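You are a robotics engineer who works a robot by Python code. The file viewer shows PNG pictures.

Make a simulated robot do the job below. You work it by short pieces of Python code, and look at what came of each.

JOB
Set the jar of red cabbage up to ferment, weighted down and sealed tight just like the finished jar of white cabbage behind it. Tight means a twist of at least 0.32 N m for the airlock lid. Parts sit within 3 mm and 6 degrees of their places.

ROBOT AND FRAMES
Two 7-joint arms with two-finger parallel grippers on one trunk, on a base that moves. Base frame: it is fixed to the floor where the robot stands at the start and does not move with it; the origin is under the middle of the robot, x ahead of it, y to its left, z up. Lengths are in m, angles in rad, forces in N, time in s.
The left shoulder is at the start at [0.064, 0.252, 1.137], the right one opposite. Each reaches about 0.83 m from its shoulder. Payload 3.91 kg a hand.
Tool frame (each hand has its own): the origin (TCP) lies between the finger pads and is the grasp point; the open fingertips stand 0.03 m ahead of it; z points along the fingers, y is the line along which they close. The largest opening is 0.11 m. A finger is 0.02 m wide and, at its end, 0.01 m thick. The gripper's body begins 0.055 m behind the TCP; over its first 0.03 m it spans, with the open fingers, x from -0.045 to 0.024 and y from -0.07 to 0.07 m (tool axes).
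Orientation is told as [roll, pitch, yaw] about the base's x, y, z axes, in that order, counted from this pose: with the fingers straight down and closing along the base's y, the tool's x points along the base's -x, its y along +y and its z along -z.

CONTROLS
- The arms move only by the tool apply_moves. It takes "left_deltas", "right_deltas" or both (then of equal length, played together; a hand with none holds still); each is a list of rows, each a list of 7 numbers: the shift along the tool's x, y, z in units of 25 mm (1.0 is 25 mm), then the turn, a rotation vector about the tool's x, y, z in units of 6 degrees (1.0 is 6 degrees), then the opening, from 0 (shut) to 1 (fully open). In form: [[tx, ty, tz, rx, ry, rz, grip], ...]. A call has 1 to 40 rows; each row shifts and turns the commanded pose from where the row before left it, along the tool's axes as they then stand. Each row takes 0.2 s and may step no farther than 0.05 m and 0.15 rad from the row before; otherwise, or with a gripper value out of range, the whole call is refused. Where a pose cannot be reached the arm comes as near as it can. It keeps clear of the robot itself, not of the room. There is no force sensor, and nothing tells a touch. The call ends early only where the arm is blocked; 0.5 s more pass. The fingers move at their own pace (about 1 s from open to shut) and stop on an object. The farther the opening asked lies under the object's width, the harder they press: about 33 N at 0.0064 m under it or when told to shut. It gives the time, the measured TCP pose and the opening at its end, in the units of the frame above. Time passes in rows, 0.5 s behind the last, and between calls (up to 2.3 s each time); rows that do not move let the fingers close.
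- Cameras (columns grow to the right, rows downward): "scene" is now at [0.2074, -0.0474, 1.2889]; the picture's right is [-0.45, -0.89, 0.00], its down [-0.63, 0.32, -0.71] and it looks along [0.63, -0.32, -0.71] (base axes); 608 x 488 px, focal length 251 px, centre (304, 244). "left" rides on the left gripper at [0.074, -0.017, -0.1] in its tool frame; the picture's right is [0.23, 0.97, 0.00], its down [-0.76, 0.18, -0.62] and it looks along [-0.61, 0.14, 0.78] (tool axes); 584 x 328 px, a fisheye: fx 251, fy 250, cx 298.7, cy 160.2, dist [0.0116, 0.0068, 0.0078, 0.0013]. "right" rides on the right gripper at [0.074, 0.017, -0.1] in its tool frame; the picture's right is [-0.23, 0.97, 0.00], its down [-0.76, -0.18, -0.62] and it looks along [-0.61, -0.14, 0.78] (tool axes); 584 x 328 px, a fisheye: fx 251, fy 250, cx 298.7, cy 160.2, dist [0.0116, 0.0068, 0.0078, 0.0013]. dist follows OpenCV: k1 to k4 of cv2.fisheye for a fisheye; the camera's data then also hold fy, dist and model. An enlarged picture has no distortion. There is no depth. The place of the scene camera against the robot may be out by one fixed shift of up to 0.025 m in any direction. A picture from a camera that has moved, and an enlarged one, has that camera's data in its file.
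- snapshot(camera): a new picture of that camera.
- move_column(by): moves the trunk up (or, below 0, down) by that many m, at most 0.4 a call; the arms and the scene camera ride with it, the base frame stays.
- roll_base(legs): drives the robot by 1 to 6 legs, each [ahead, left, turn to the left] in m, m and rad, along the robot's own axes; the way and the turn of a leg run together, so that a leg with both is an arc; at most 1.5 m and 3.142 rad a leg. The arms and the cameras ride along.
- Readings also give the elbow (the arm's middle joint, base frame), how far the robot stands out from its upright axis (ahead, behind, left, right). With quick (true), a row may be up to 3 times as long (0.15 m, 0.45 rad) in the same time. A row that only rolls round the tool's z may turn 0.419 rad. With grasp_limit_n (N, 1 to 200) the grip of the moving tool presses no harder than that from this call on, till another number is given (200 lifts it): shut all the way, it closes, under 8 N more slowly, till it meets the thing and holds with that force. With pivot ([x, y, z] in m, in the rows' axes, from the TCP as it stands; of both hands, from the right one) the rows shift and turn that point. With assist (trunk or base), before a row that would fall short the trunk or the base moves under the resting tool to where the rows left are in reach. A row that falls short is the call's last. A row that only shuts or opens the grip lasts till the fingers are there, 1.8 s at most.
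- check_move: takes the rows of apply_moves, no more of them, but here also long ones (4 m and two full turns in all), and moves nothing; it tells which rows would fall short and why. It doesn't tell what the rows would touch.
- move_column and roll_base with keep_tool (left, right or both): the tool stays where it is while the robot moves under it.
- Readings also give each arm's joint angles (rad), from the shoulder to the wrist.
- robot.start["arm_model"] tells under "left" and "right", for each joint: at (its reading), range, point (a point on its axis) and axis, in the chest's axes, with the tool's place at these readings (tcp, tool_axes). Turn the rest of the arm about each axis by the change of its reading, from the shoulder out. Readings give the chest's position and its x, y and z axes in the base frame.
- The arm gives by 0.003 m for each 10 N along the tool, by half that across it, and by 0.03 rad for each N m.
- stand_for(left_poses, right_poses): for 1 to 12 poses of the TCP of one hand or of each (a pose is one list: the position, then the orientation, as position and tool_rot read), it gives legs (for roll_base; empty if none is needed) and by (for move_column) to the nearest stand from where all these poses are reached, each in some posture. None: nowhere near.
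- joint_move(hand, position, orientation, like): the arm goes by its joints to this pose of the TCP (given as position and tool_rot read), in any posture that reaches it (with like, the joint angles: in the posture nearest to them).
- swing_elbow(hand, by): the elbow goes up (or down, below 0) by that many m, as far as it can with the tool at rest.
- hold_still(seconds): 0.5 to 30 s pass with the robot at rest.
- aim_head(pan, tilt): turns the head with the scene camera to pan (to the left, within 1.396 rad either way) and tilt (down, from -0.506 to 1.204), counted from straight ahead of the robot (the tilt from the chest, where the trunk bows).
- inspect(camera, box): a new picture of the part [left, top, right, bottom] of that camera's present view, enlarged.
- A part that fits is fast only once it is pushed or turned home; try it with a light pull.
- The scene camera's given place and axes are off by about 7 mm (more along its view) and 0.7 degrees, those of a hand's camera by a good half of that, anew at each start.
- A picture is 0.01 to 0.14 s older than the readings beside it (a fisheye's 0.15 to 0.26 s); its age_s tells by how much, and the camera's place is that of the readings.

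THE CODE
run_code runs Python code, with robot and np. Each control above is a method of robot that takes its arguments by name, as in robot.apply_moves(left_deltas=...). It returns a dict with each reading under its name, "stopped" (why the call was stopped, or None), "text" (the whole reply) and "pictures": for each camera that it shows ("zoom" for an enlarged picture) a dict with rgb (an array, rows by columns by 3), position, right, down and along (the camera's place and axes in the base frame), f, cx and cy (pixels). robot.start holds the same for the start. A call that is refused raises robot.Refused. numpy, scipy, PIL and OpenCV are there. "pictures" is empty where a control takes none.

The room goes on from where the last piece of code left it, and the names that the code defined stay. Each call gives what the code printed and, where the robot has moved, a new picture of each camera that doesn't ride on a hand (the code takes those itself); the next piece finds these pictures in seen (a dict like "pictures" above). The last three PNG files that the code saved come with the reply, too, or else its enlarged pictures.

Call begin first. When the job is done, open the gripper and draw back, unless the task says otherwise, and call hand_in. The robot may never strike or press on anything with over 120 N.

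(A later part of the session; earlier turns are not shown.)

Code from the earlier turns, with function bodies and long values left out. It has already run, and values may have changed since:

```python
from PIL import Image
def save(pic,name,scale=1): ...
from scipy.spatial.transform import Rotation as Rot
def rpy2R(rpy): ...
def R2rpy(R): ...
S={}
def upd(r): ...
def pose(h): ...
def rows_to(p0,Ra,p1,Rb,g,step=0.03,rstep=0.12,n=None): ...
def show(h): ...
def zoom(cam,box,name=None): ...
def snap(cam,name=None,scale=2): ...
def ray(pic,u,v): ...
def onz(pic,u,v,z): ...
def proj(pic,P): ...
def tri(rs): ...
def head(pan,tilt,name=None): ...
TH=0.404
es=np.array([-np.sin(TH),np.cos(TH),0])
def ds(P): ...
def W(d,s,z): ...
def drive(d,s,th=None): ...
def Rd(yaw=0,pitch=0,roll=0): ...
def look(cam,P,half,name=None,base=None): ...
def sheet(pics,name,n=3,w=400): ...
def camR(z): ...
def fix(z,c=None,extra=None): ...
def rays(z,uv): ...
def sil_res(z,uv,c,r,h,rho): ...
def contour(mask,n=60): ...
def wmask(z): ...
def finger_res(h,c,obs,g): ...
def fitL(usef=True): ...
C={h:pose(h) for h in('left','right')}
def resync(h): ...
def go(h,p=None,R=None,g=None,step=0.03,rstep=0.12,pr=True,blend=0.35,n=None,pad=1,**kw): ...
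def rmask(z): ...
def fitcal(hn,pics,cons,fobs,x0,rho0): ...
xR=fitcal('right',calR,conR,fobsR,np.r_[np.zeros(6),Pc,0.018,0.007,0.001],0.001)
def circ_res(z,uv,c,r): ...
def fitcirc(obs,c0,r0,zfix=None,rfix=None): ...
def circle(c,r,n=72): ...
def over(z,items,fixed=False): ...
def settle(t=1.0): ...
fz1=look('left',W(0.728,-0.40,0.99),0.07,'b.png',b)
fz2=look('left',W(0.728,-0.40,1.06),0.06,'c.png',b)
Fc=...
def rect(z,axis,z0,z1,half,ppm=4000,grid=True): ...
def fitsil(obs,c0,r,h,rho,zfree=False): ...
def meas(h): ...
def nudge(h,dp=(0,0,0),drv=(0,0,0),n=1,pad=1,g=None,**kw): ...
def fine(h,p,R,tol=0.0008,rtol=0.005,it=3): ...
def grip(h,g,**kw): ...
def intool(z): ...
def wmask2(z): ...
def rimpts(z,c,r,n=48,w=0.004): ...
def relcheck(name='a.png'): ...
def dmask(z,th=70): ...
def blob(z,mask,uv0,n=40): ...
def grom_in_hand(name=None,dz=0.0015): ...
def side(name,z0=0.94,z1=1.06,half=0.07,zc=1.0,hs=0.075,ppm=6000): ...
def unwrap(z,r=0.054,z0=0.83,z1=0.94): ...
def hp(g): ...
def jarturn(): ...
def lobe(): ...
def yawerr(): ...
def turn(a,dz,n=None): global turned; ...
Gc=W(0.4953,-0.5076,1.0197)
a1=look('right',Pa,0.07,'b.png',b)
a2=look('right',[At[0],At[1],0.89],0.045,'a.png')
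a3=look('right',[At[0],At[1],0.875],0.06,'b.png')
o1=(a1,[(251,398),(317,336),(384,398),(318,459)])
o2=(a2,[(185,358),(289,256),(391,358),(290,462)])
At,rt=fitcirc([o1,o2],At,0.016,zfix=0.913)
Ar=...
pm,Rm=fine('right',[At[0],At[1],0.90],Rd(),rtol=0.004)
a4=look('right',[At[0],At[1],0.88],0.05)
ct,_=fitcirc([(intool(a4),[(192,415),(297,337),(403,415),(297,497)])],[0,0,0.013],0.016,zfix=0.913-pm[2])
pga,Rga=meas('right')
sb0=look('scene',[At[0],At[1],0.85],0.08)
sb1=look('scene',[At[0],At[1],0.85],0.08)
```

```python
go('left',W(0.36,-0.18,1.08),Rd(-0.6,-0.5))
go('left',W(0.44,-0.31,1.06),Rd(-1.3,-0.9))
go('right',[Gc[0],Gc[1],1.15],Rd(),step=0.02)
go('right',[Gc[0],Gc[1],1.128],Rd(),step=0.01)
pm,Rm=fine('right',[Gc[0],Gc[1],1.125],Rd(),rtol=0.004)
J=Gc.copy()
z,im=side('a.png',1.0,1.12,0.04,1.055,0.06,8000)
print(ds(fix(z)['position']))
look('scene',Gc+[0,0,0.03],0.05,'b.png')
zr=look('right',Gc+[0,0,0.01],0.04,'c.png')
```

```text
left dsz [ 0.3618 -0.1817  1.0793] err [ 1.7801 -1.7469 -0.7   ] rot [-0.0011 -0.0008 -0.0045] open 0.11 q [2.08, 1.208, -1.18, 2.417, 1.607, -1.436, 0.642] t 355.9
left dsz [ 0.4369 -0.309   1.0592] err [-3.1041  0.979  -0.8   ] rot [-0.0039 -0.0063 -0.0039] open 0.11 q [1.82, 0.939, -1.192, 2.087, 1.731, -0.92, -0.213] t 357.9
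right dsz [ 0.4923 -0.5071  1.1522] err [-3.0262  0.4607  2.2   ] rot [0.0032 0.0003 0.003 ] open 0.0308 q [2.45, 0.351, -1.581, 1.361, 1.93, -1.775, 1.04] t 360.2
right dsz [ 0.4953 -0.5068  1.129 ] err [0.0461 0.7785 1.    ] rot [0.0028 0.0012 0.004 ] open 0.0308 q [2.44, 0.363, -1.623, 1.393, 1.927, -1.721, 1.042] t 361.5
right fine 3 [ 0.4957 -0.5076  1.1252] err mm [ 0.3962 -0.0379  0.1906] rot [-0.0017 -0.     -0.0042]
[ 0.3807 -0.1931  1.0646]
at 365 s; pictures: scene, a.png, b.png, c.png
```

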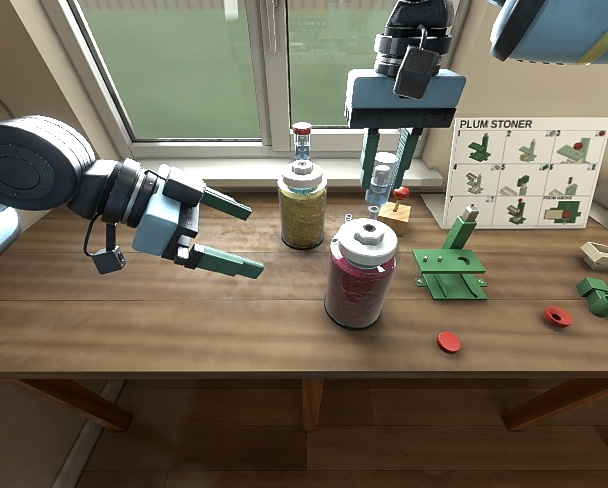

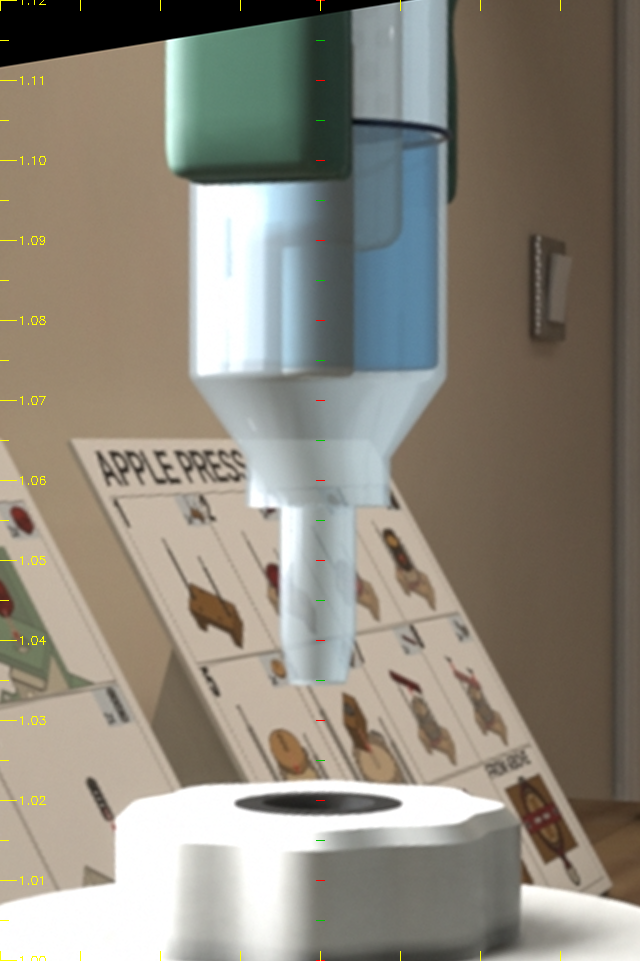

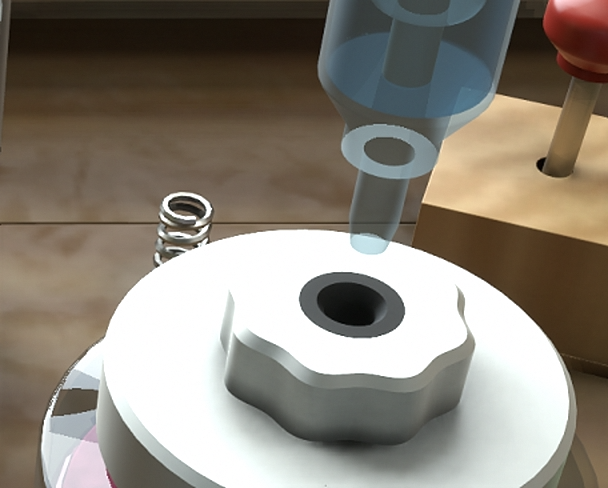

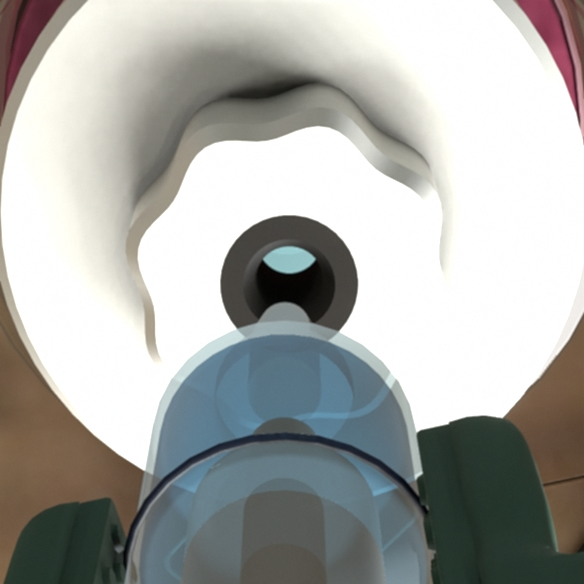

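```python
off=pm-C['right'][0]
nudge('right',W(0,0.0006,0),n=1,pad=0)
def down(dz,n=2):
    r=nudge('right',[0,0,dz],n=n,pad=2)
    p,R=meas('right'); c=C['right'][0]+off
    print('cmd',ds(c),'meas',ds(p),'lag mm %.1f'%((p[2]-c[2])*1000),Rot.from_matrix(R@Rd().T).as_rotvec()); return p[2]-c[2]
down(-0.012,3)
z,im1=side(None,1.0,1.12,0.03,1.055,0.06,7000)
look('scene',Gc+[0,0,0.02],0.04,'b.png')
for dz in (-0.005,-0.005,-0.005,-0.004,-0.004):
    if down(dz)>0.003: break
z,im2=side(None,1.0,1.12,0.03,1.055,0.06,7000)
Image.fromarray(np.hstack([im1,im2])).save('a.png')
```

```text
cmd [ 0.4957 -0.507   1.1132] meas [ 0.4961 -0.5065  1.112 ] lag mm -1.2 [-0.0008 -0.0009 -0.004 ]
cmd [ 0.4957 -0.507   1.1082] meas [ 0.4962 -0.5066  1.1073] lag mm -0.9 [-0.0006  0.0006 -0.0038]
cmd [ 0.4957 -0.507   1.1032] meas [ 0.4955 -0.506   1.1027] lag mm -0.5 [-0.0014 -0.0006 -0.0034]
cmd [ 0.4957 -0.507   1.0982] meas [ 0.4953 -0.5071  1.0987] lag mm 0.5 [-0.0002 -0.0004 -0.0039]
cmd [ 0.4957 -0.507   1.0942] meas [ 0.4957 -0.5068  1.0934] lag mm -0.8 [-0.0008 -0.0001 -0.0039]
cmd [ 0.4957 -0.507   1.0902] meas [ 0.4953 -0.5069  1.0893] lag mm -0.9 [-0.0014  0.0001 -0.0033]
at 371 s; pictures: scene, b.png, a.png
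```

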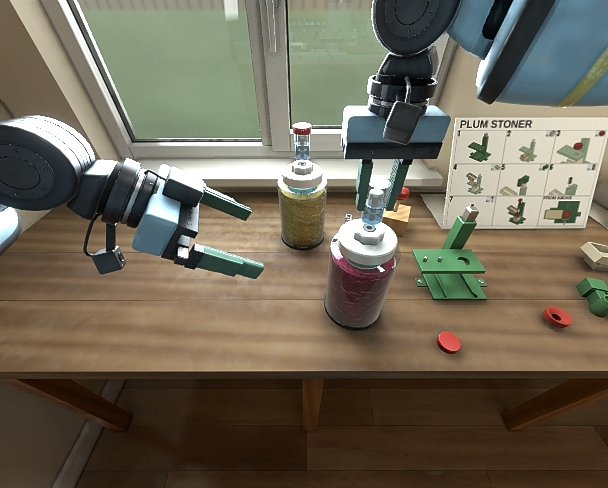

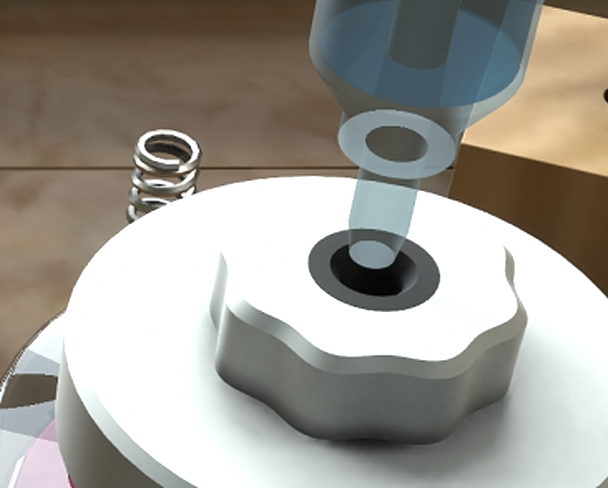

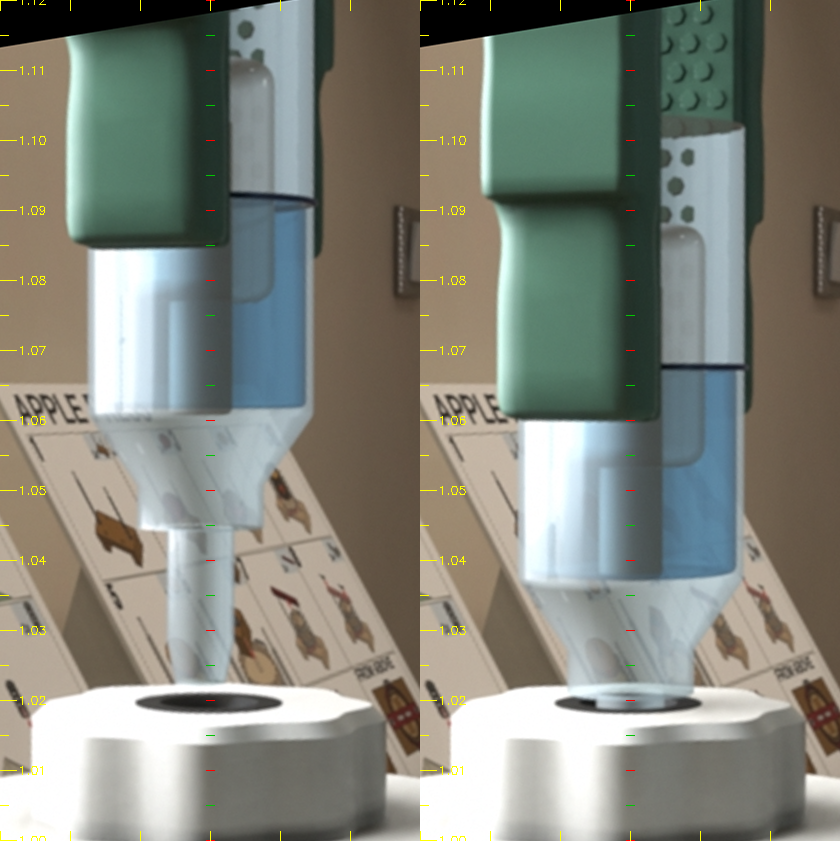

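```python
for dz in (-0.002,-0.002,-0.002,-0.002,-0.001):
    if down(dz)>0.0055: break
settle(0.6)
z,im2=side(None,1.0,1.12,0.03,1.055,0.06,7000)
Image.fromarray(np.hstack([im2,rect(fz2,Fc,1.0,1.12,0.03,7000)])).save('a.png')
```

```text
cmd [ 0.4957 -0.507   1.0882] meas [ 0.4942 -0.5064  1.0884] lag mm 0.2 [ 0.     -0.0011 -0.0036]
cmd [ 0.4957 -0.507   1.0862] meas [ 0.4946 -0.5067  1.0886] lag mm 2.4 [-0.     -0.001  -0.0035]
cmd [ 0.4957 -0.507   1.0842] meas [ 0.4945 -0.5066  1.0886] lag mm 4.4 [-0.     -0.001  -0.0035]
cmd [ 0.4957 -0.507   1.0822] meas [ 0.4945 -0.5068  1.0886] lag mm 6.4 [ 0.0016 -0.0008 -0.0045]
at 376 s; pictures: scene, a.png
```

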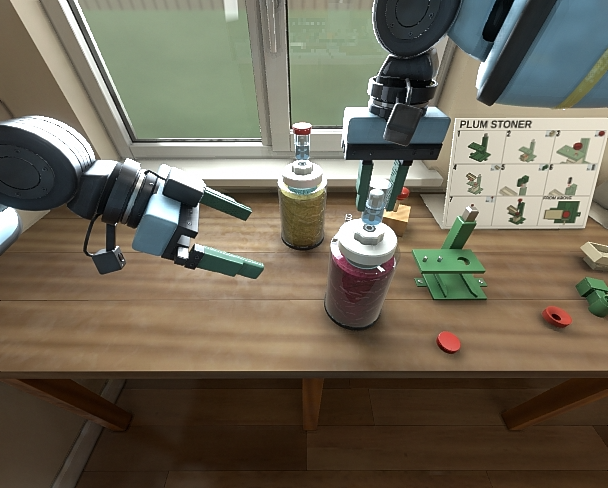

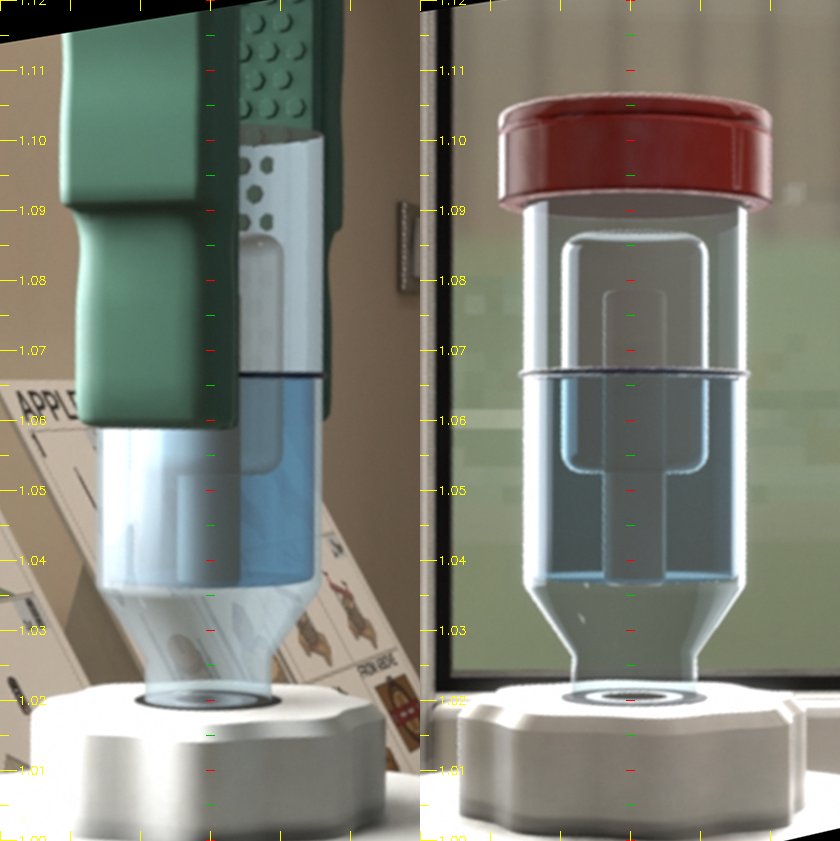

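```python
zA=look('left',Gc+[0,0,0.01],0.025)
down(0.006); down(0.001); down(0.001)
settle(0.6); print(ds(meas('right')[0]))
zB=look('left',Gc+[0,0,0.01],0.025)
Image.fromarray(np.hstack([rect(z,J,1.005,1.05,0.02,14000) for z in (zA,zB)])).save('a.png')
```

```text
cmd [ 0.4957 -0.507   1.0882] meas [ 0.4946 -0.5068  1.0887] lag mm 0.5 [ 0.001  -0.0001 -0.0043]
cmd [ 0.4957 -0.507   1.0892] meas [ 0.4946 -0.5068  1.0886] lag mm -0.6 [ 0.0006  0.001  -0.0043]
cmd [ 0.4957 -0.507   1.0902] meas [ 0.4946 -0.5067  1.0886] lag mm -1.6 [-0.0003  0.0007 -0.0043]
[ 0.4947 -0.5066  1.0886]
at 379 s; pictures: scene, a.png
```

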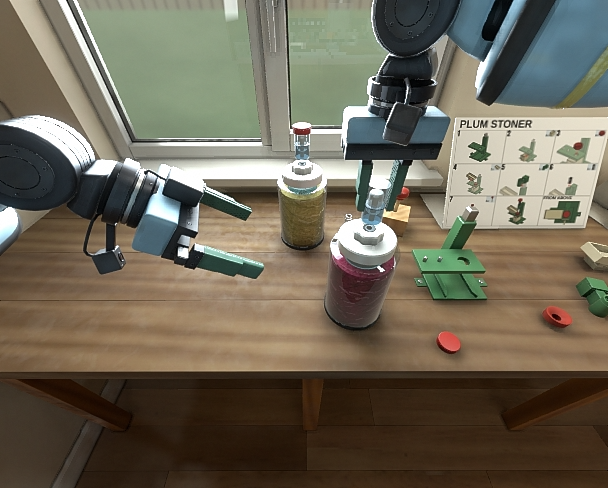

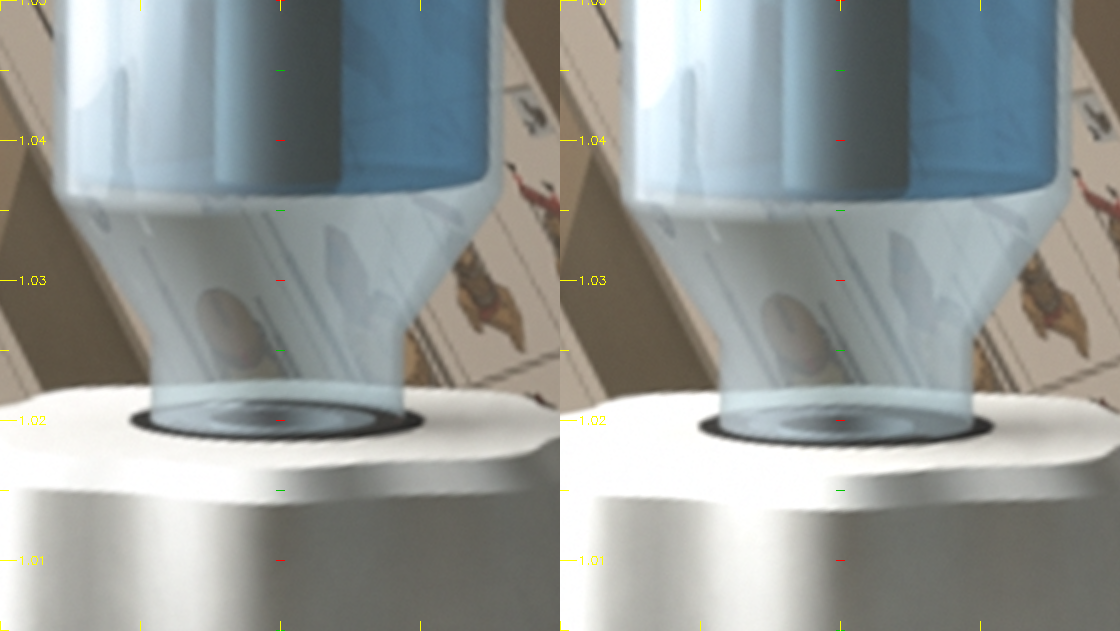

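```python
down(-0.005); down(0.003)
grip('right',0.6)
nudge('right',[0,0,0.06],n=6)
go('right',[Gc[0],Gc[1],1.17],Rd(),g=1.0); settle()
z,im2=side(None,1.0,1.12,0.03,1.06,0.06,7000)
Image.fromarray(np.hstack([im2,rect(fz2,Fc,1.0,1.12,0.03,7000)])).save('a.png')
t1=look('right',[Gc[0],Gc[1],1.085],0.04,'b.png')
Pc=xR[6:9].copy()
go('right',[Pc[0],Pc[1],1.17]+W(0,-0.01,0),Rd())
go('right',[Pc[0],Pc[1],0.90],Rd(),g=0.6); settle()
z=look('right',Pc,0.035,'c.png')
Pc2=fitsil([(z,contour(rmask(z)))],Pc,*xR[9:12]); print(ds(Pc))
```

```text
cmd [ 0.4957 -0.507   1.0852] meas [ 0.4945 -0.5067  1.0886] lag mm 3.4 [ 0.0004 -0.0008 -0.0044]
cmd [ 0.4957 -0.507   1.0882] meas [ 0.4948 -0.5066  1.0887] lag mm 0.5 [-0.0005  0.0011 -0.0043]
right opening 0.0656 [ 0.4952 -0.5067  1.0888]
right dsz [ 0.4959 -0.5076  1.1701] err [0.5852 0.0043 0.1   ] rot [ 0.0004 -0.0009 -0.003 ] open 0.1099 q [2.473, 0.332, -1.571, 1.304, 1.941, -1.812, 1.018] t 384.4
right dsz [ 0.4066 -0.6893  1.1696] err [ 0.0154  0.9762 -0.4   ] rot [ 0.0009  0.0004 -0.002 ] open 0.1099 q [2.539, 0.915, -1.538, 1.808, 1.986, -1.906, 0.97] t 387.5
right dsz [ 0.4073 -0.6829  0.9009] err [ 0.7056 -2.576   0.9   ] rot [ 0.0009  0.0004 -0.002 ] open 0.0663 q [2.096, 0.991, -1.808, 2.028, 1.52, -1.391, 1.037] t 390.2
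sil dsz [ 0.4055 -0.6795  0.8078] median res mm 0.15
[ 0.4065 -0.6803  0.8078]
at 391 s; pictures: scene, a.png, b.png, c.png
```

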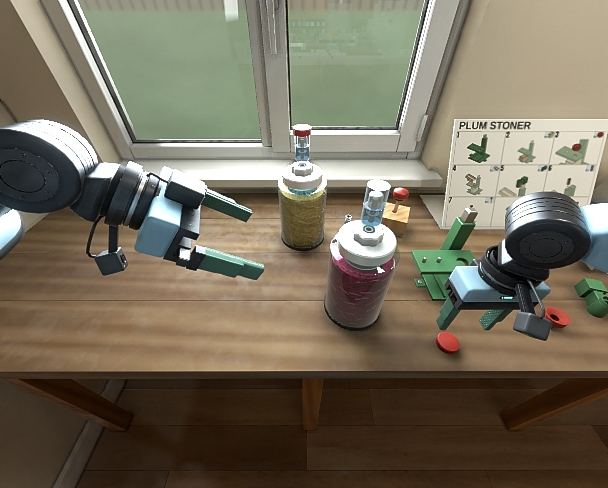

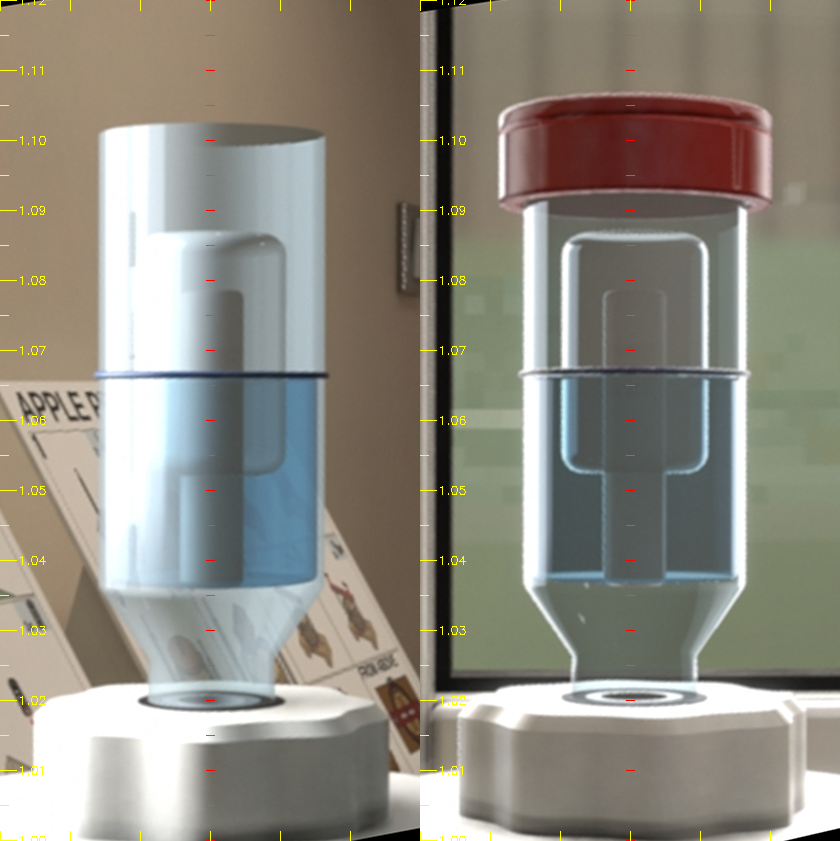

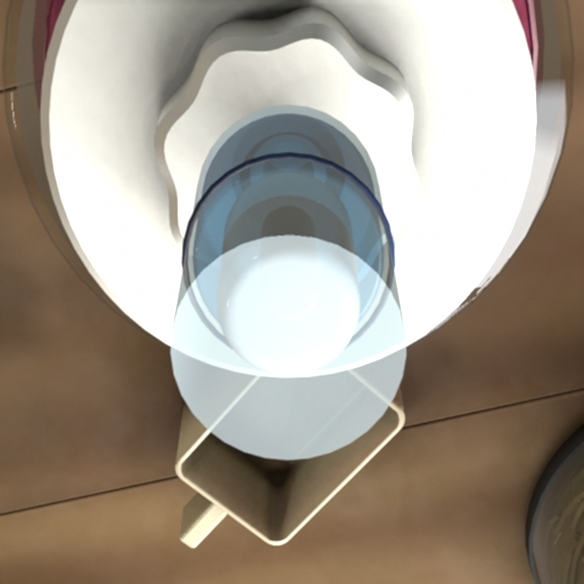

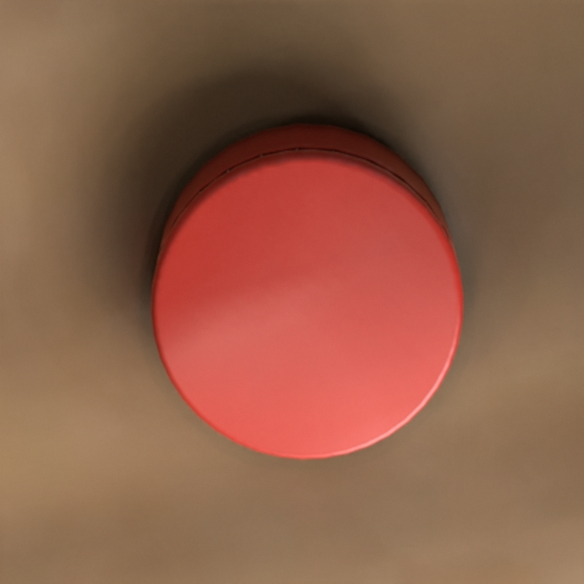

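```python
Tc,_=fitcirc([(t1,[(170,352),(290,235),(406,352),(288,459)])],[Gc[0],Gc[1],1.1007],0.016,zfix=1.1007)
Pc=(Pc+Pc2)/2
go('right',[Pc[0],Pc[1],0.85],Rd(),step=0.015,g=0.55)
fine('right',[Pc[0],Pc[1],0.845],Rd(),it=2)
nudge('right',[0,0,-0.0125],n=3)
pm,Rm=fine('right',[Pc[0],Pc[1],0.8325],Rd(),it=2,rtol=0.004)
z=look('right',Pc,0.035); c=fitsil([(intool(z),contour(rmask(z)))],[0,0,0.8078-pm[2]],*xR[9:12])
if np.hypot(c[0],c[1])>0.0006: nudge('right',[c[0],c[1],0],n=1,pad=2)
grip('right',0.0,grasp_limit_n=30); settle(0.6)
pgc,Rgc=meas('right'); print(ds(pgc),Rot.from_matrix(Rgc@Rd().T).as_rotvec())
nudge('right',[0,0,0.04],n=4); settle(0.6)
z=look('right',Pc+[0,0,0.04],0.035,'a.png'); uv=contour(rmask(z),100)
cc=fitsil([(intool(z),uv)],[0,0,0.8078-pgc[2]],*xR[9:12]); print(S['right_opening'])
```

```text
circle dsz [ 0.4946 -0.5075  1.1007] r 0.0161 rms mm 0.03
right dsz [ 0.4062 -0.6779  0.8489] err [ 0.2328  2.0163 -1.1   ] rot [ 0.0009  0.0004 -0.002 ] open 0.06 q [1.993, 0.96, -1.838, 1.995, 1.422, -1.307, 1.056] t 392.4
right fine 1 [ 0.4058 -0.6799  0.8457] err mm [-0.2177 -0.0636  0.7405] rot [ 0.0013  0.0005 -0.0022]
right fine 2 [ 0.4058 -0.6811  0.8326] err mm [-0.155  -1.1878  0.1428] rot [-0.0005  0.0001  0.0079]
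sil dsz [-0.0003  0.0012 -0.0248] median res mm 0.29
right opening 0.0381 [ 0.4065 -0.681   0.832 ]
[ 0.4066 -0.6806  0.8322] [ 0.0002 -0.0001  0.0064]
sil dsz [-0.0004 -0.0002 -0.0244] median res mm 0.27
0.0381
at 403 s; pictures: scene, a.png
```

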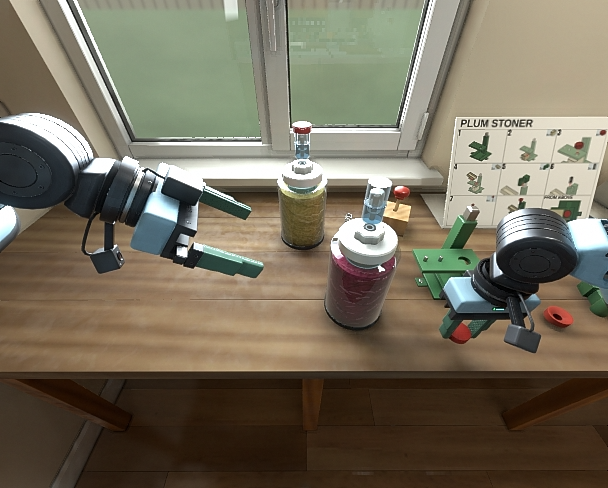

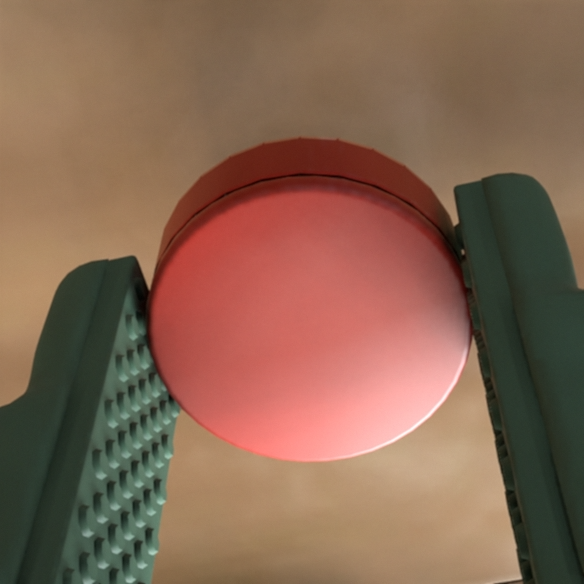

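```python
go('right',[Pc[0],Pc[1],1.17],Rd(),step=0.03)
go('left',W(0.44,-0.31,1.095),Rd(-1.3,-0.9))
T=W(0.4950,-0.5074,1.1007)
tg=np.array([T[0]-cc[0],T[1]-cc[1],0])
go('right',tg+[0,0,1.17],Rd(),step=0.02)
go('right',tg+[0,0,1.14],Rd(),step=0.01)
pm,Rm=fine('right',tg+[0,0,1.1375],Rd(),rtol=0.004)
z,im=side('a.png',1.06,1.135,0.035,1.10,0.04,10000)
zs=look('scene',T+[0,0,0.0],0.04,'b.png')
zr=look('right',T,0.04,'c.png')
```

```text
right dsz [ 0.4039 -0.6787  1.1729] err [-2.0906  1.1607  2.9   ] rot [-0.0007 -0.0035 -0.002 ] open 0.0381 q [2.557, 0.894, -1.555, 1.815, 2.004, -1.888, 0.993] t 405.1
left dsz [ 0.4391 -0.3102  1.0963] err [-0.884  -0.1876  1.3   ] rot [-0.0031 -0.0057  0.0011] open 0.11 q [1.902, 0.915, -1.162, 2.058, 1.789, -0.983, -0.183] t 405.8
right dsz [ 0.4981 -0.5071  1.1703] err [2.7481 0.0995 0.3   ] rot [-0.0007 -0.0035 -0.002 ] open 0.0381 q [2.487, 0.325, -1.585, 1.295, 1.95, -1.805, 1.012] t 408.4
right dsz [ 0.4948 -0.5063  1.1403] err [-0.5747  0.9763  0.3   ] rot [-0.0007 -0.0035 -0.002 ] open 0.0381 q [2.44, 0.356, -1.593, 1.375, 1.922, -1.756, 1.047] t 409.6
right fine 3 [ 0.4952 -0.5066  1.1369] err mm [-0.1498  0.6683 -0.6252] rot [ 0.002  -0.0016 -0.0025]
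at 414 s; pictures: scene, a.png, b.png, c.png
```

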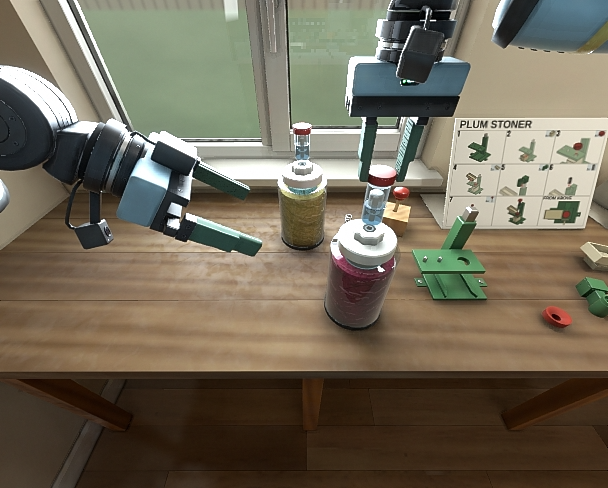

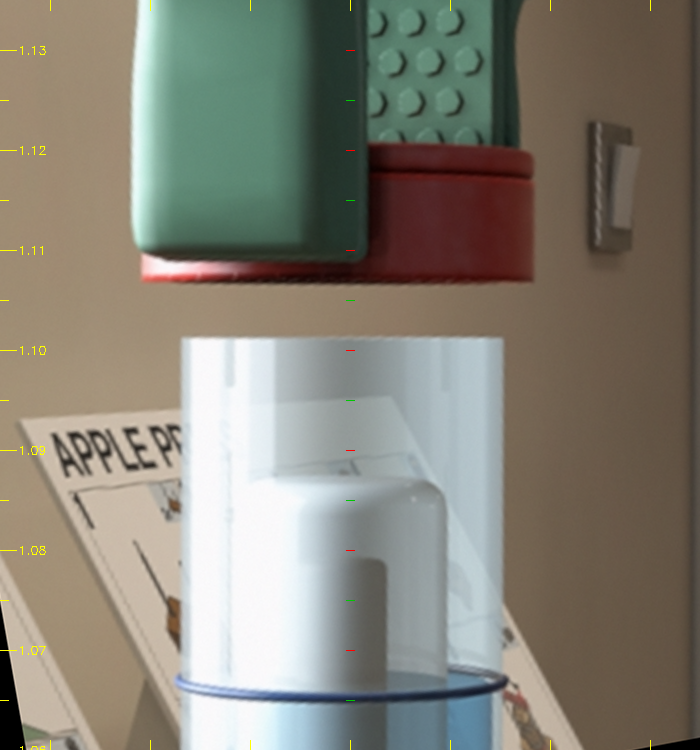

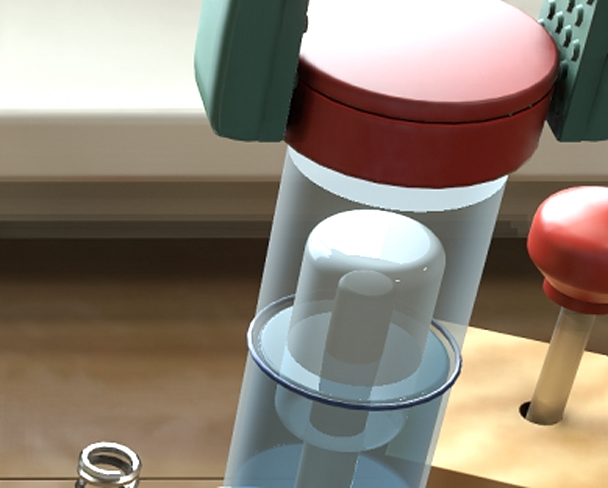

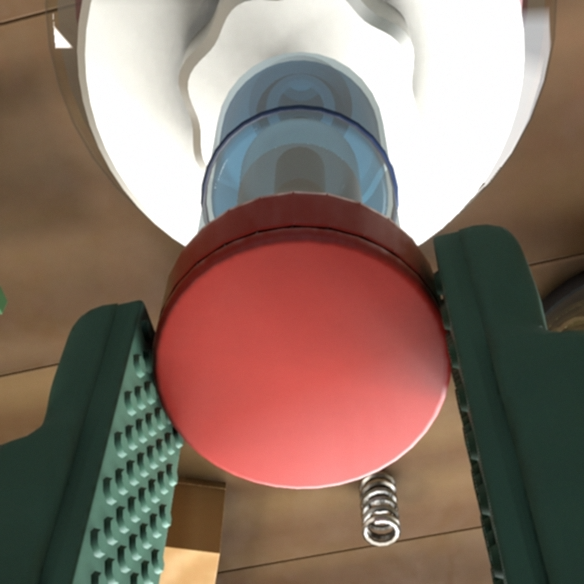

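```python
cr,_=fitcirc([(intool(zr),[(203,200),(300,106),(397,195),(232,131),(368,130)])],[0,0,-0.07],0.0165,zfix=1.0665-pm[2])
print('cap',ds(cc))
q=fix(z); v=T[:2]-q['position'][:2]; v/=np.linalg.norm(v); rt=np.array([v[1],-v[0],0])
es_err=ds(cr-cc)[1]; A=np.array([rt[:2],es[:2]]); e=np.linalg.solve(A,[0.0004,es_err]); print('move',ds([*e,0]))
off=pm-C['right'][0]
nudge('right',[e[0],e[1],0],n=1,pad=0)
down(-0.004)
z,im1=side(None,1.06,1.135,0.028,1.10,0.04,10000)
for dz in (-0.003,-0.003,-0.003,-0.002):
    if down(dz)>0.0025: break
z,im2=side(None,1.06,1.135,0.028,1.10,0.04,10000)
Image.fromarray(np.hstack([im1,im2])).save('a.png')
```

```text
circle dsz [-0.001  -0.0003 -0.0704] r 0.0165 rms mm 0.09
cap [-0.0004 -0.0002 -0.0244]
move [-0.0004 -0.0001  0.    ]
cmd [ 0.4949 -0.5067  1.1329] meas [ 0.4955 -0.5066  1.1342] lag mm 1.3 [ 0.0025 -0.0015 -0.0023]
cmd [ 0.4949 -0.5067  1.1299] meas [ 0.4969 -0.5081  1.1315] lag mm 1.6 [ 0.0013 -0.0013 -0.0043]
cmd [ 0.4949 -0.5067  1.1269] meas [ 0.495  -0.5077  1.1278] lag mm 1.0 [ 0.0008 -0.0007 -0.0032]
cmd [ 0.4949 -0.5067  1.1239] meas [ 0.4958 -0.5082  1.1245] lag mm 0.6 [ 0.0013  0.     -0.0038]
cmd [ 0.4949 -0.5067  1.1219] meas [ 0.4964 -0.5079  1.1232] lag mm 1.3 [ 0.0014  0.0015 -0.0028]
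at 418 s; pictures: scene, a.png
```

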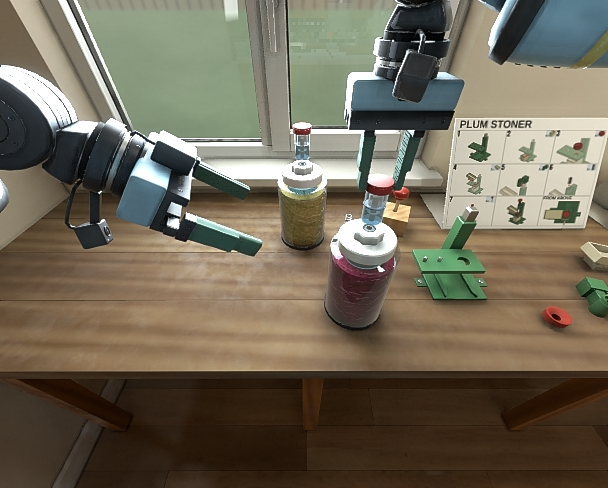

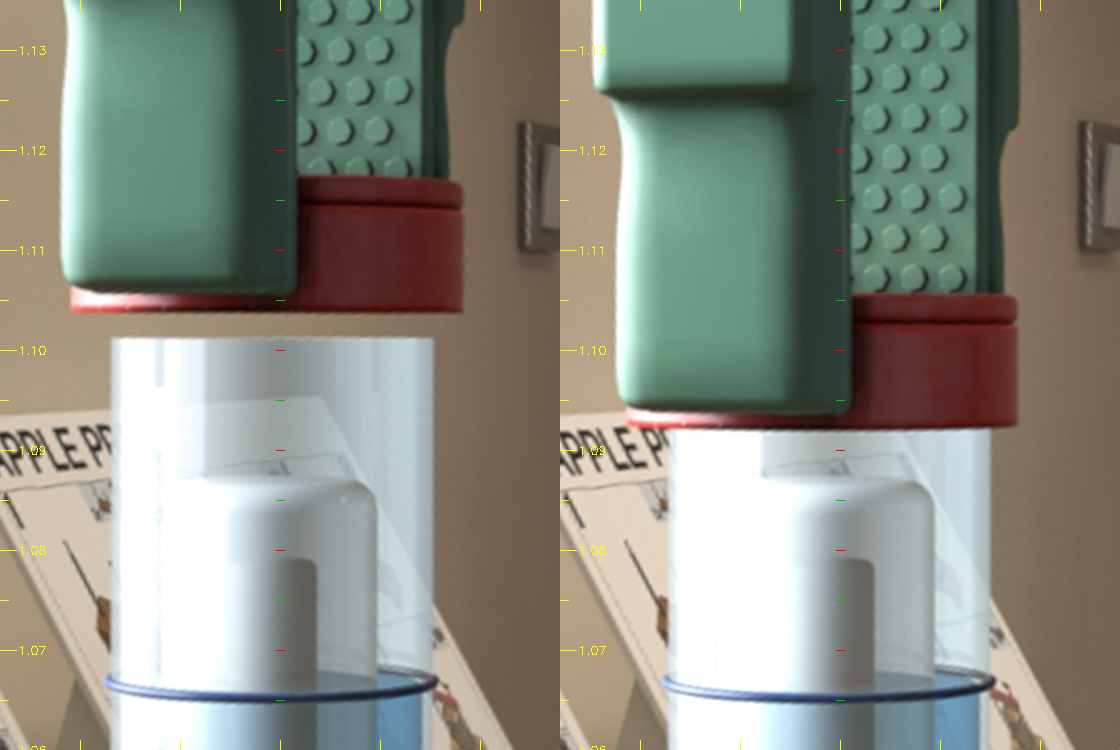

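```python
for dz in (-0.002,-0.002,-0.002,-0.002,-0.001):
    if down(dz)>0.0065: break
settle(0.6)
z,im1=side(None,1.06,1.135,0.028,1.10,0.04,10000)
lag=meas('right')[0][2]-(C['right'][0]+off)[2]
down(lag-0.001); down(0.001); down(0.001); settle(0.6)
z,im2=side(None,1.06,1.135,0.028,1.10,0.04,10000)
Image.fromarray(np.hstack([im1,im2])).save('a.png')
```

```text
cmd [ 0.4949 -0.5067  1.1199] meas [ 0.4956 -0.5076  1.1209] lag mm 1.0 [ 0.      0.0003 -0.0036]
cmd [ 0.4949 -0.5067  1.1179] meas [ 0.4954 -0.5076  1.1207] lag mm 2.9 [ 0.0023 -0.0021 -0.0038]
cmd [ 0.4949 -0.5067  1.1159] meas [ 0.4955 -0.5075  1.1206] lag mm 4.8 [ 0.0022 -0.0018 -0.0039]
cmd [ 0.4949 -0.5067  1.1139] meas [ 0.4953 -0.5078  1.1208] lag mm 6.9 [ 0.0039 -0.005  -0.0059]
cmd [ 0.4949 -0.5067  1.1198] meas [ 0.495  -0.5079  1.1218] lag mm 2.0 [ 0.0034 -0.0013 -0.0028]
cmd [ 0.4949 -0.5067  1.1208] meas [ 0.4951 -0.5079  1.1219] lag mm 1.0 [ 0.001   0.0001 -0.0027]
cmd [ 0.4949 -0.5067  1.1218] meas [ 0.4949 -0.5071  1.1221] lag mm 0.2 [-0.0014 -0.0006 -0.0046]
at 426 s; pictures: scene, a.png
```

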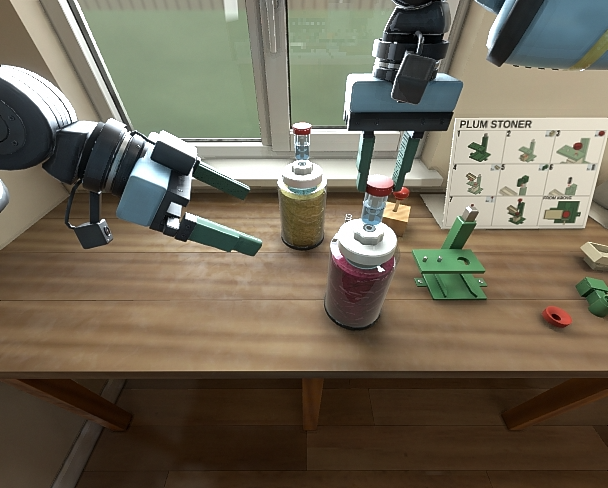

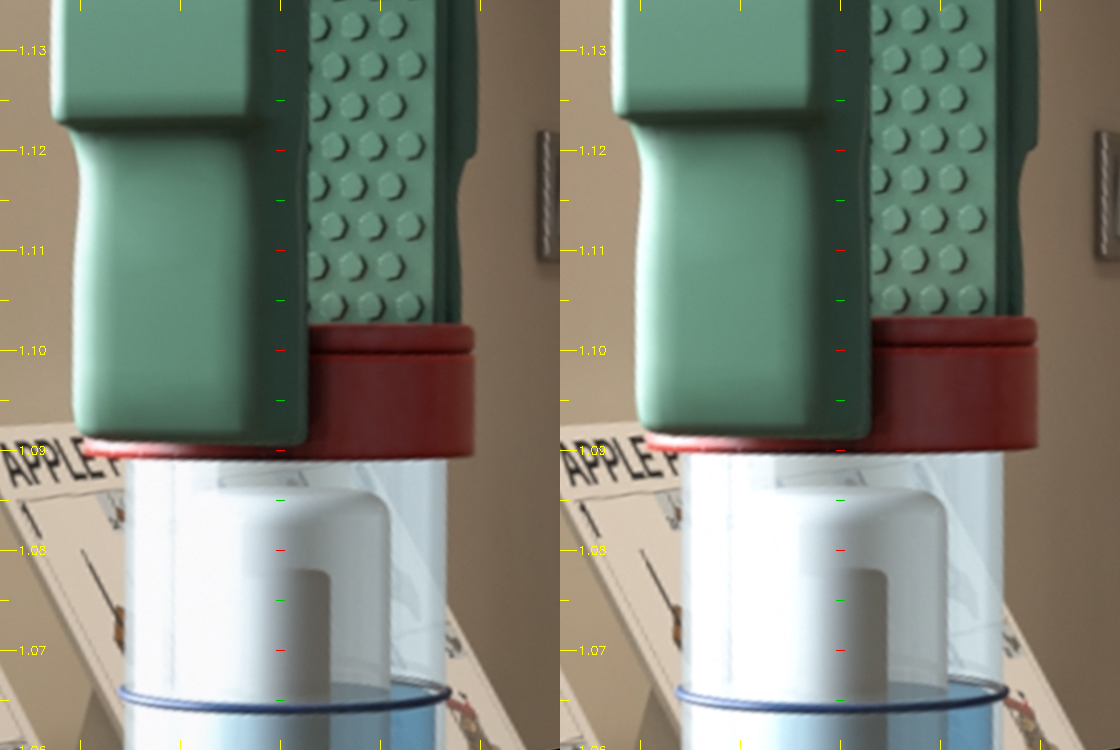

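```python
down(0.001); settle(0.6)
z,im1=side(None,1.01,1.115,0.028,1.06,0.06,8000)
down(-0.005); down(-0.001); down(0.0035); settle(0.6)
z,im2=side(None,1.01,1.115,0.028,1.06,0.06,8000)
Image.fromarray(np.hstack([im1,im2])).save('a.png')
```

```text
cmd [ 0.4949 -0.5067  1.1228] meas [ 0.495  -0.5071  1.1221] lag mm -0.7 [ 0.0007  0.     -0.003 ]
cmd [ 0.4949 -0.5067  1.1178] meas [ 0.4947 -0.5076  1.1219] lag mm 4.1 [ 0.0031 -0.0005 -0.0038]
cmd [ 0.4949 -0.5067  1.1168] meas [ 0.4947 -0.5076  1.122 ] lag mm 5.2 [ 0.0042 -0.0029 -0.0039]
cmd [ 0.4949 -0.5067  1.1203] meas [ 0.4947 -0.5077  1.122 ] lag mm 1.7 [ 0.0006 -0.0005 -0.0037]
at 431 s; pictures: scene, a.png
```

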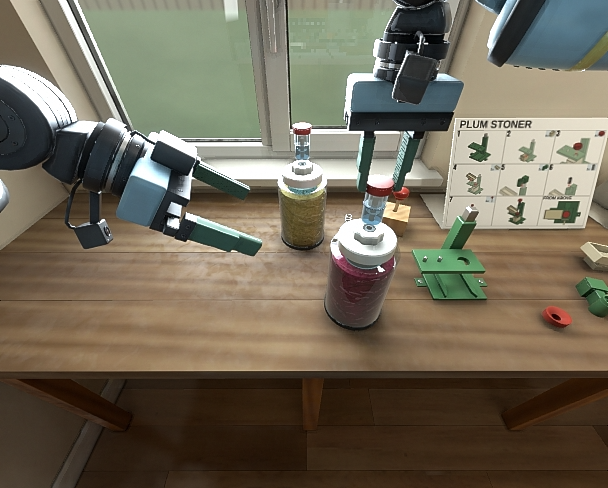

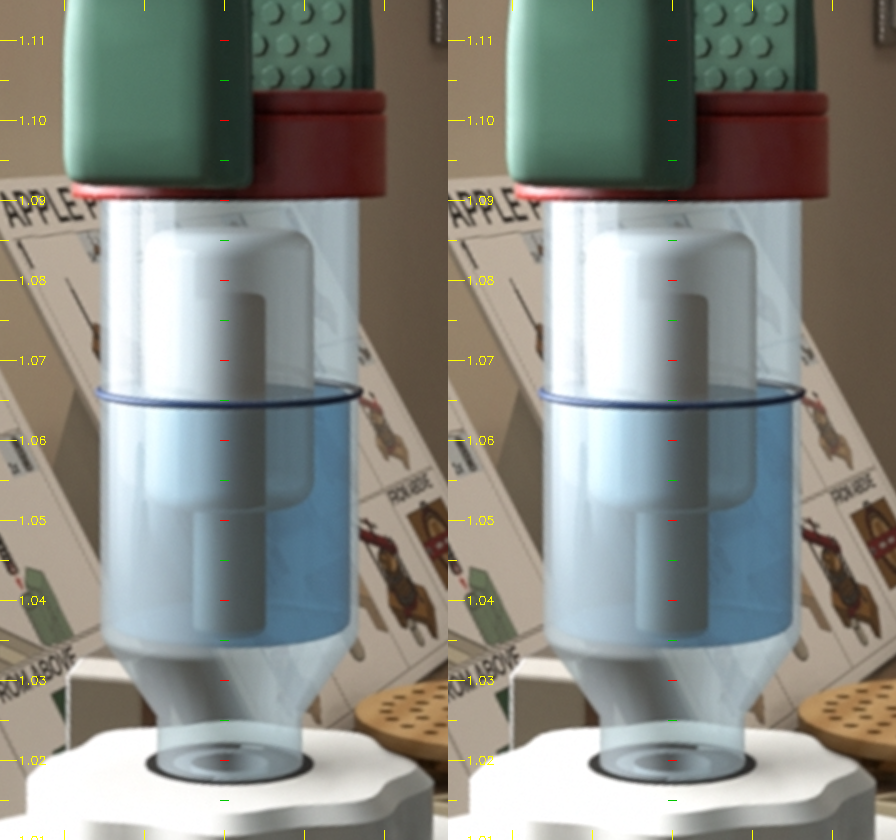

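```python
down(0.0007)
grip('right',0.7)
nudge('right',[0,0,0.05],n=5)
go('right',W(0.38,-0.75,1.18),Rd(),g=1.0)
go('left',W(0.43,-0.30,1.06),Rd(-1.3,-0.95)); settle()
b=snap('left')
v1=look('left',[J[0],J[1],0.99],0.07,None,b); v2=look('left',[J[0],J[1],1.06],0.06,None,b)
Image.fromarray(np.hstack([rect(v2,J,1.0,1.12,0.03,7000),rect(fz2,Fc,1.0,1.12,0.03,7000)])).save('a.png')
Image.fromarray(np.hstack([rect(v1,J,0.935,1.04,0.065,4600),rect(fz1,Fc,0.935,1.04,0.065,4600)])).save('b.png')
go('left',W(0.36,-0.18,1.10),Rd(-0.6,-0.5))
go('left',W(0.32,-0.12,1.13),Rd()); settle()
zoom('scene',[240,105,440,345],'c.png');
```

```text
cmd [ 0.4949 -0.5067  1.121 ] meas [ 0.4946 -0.5078  1.122 ] lag mm 1.0 [ 0.0011 -0.0015 -0.0039]
right opening 0.077 [ 0.4956 -0.5078  1.1219]
right dsz [ 0.3813 -0.7502  1.1804] err [ 1.3002 -0.1816  0.4   ] rot [-0.0016  0.0037 -0.004 ] open 0.1099 q [2.567, 1.072, -1.517, 1.838, 1.984, -1.993, 0.862] t 436.9
left dsz [ 0.4297 -0.3002  1.0579] err [-0.3076 -0.1774 -2.1   ] rot [ 0.0027 -0.0001  0.0004] open 0.11 q [1.785, 0.988, -1.166, 2.122, 1.756, -0.88, -0.243] t 437.8
left dsz [ 0.3604 -0.1822  1.1014] err [ 0.3756 -2.234   1.4   ] rot [-0.002   0.0035  0.0006] open 0.11 q [2.136, 1.192, -1.166, 2.386, 1.672, -1.473, 0.637] t 440.8
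left dsz [ 0.3208 -0.1207  1.1303] err [ 0.7712 -0.7129  0.3   ] rot [ 0.0024  0.0021 -0.    ] open 0.11 q [2.381, 1.127, -1.326, 2.178, 2.032, -1.929, 1.159] t 442.8
at 444 s; pictures: scene, a.png, b.png, c.png
```

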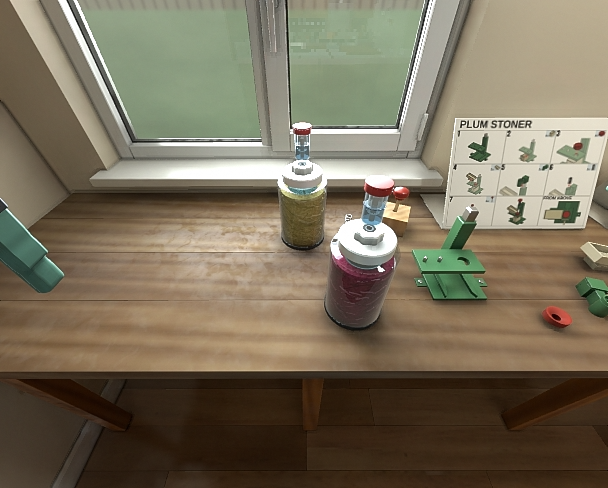

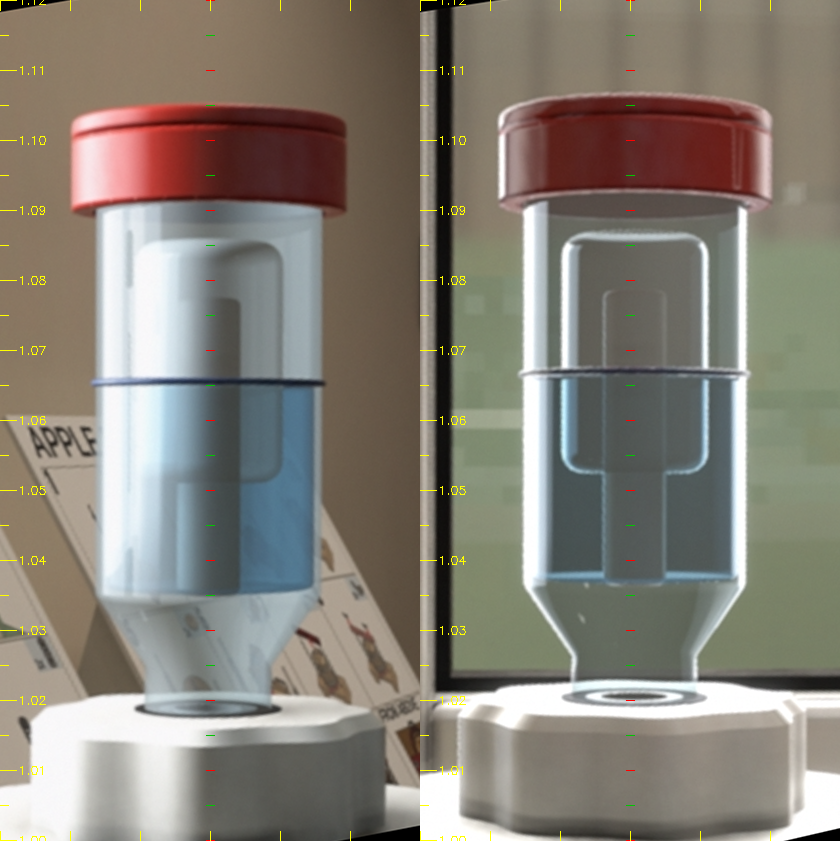

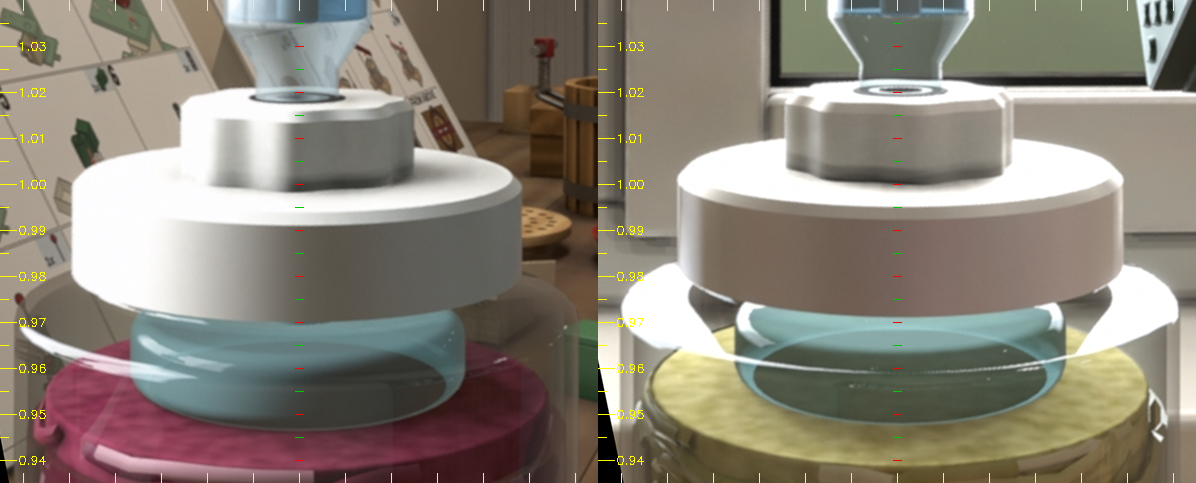

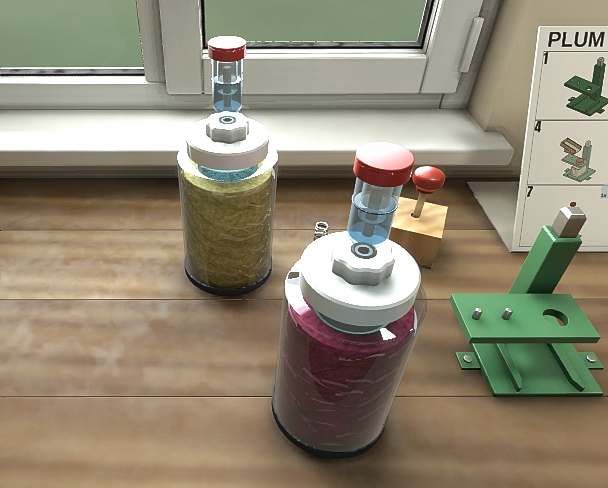

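Request:
hand_in()

```text
Handed in.
```

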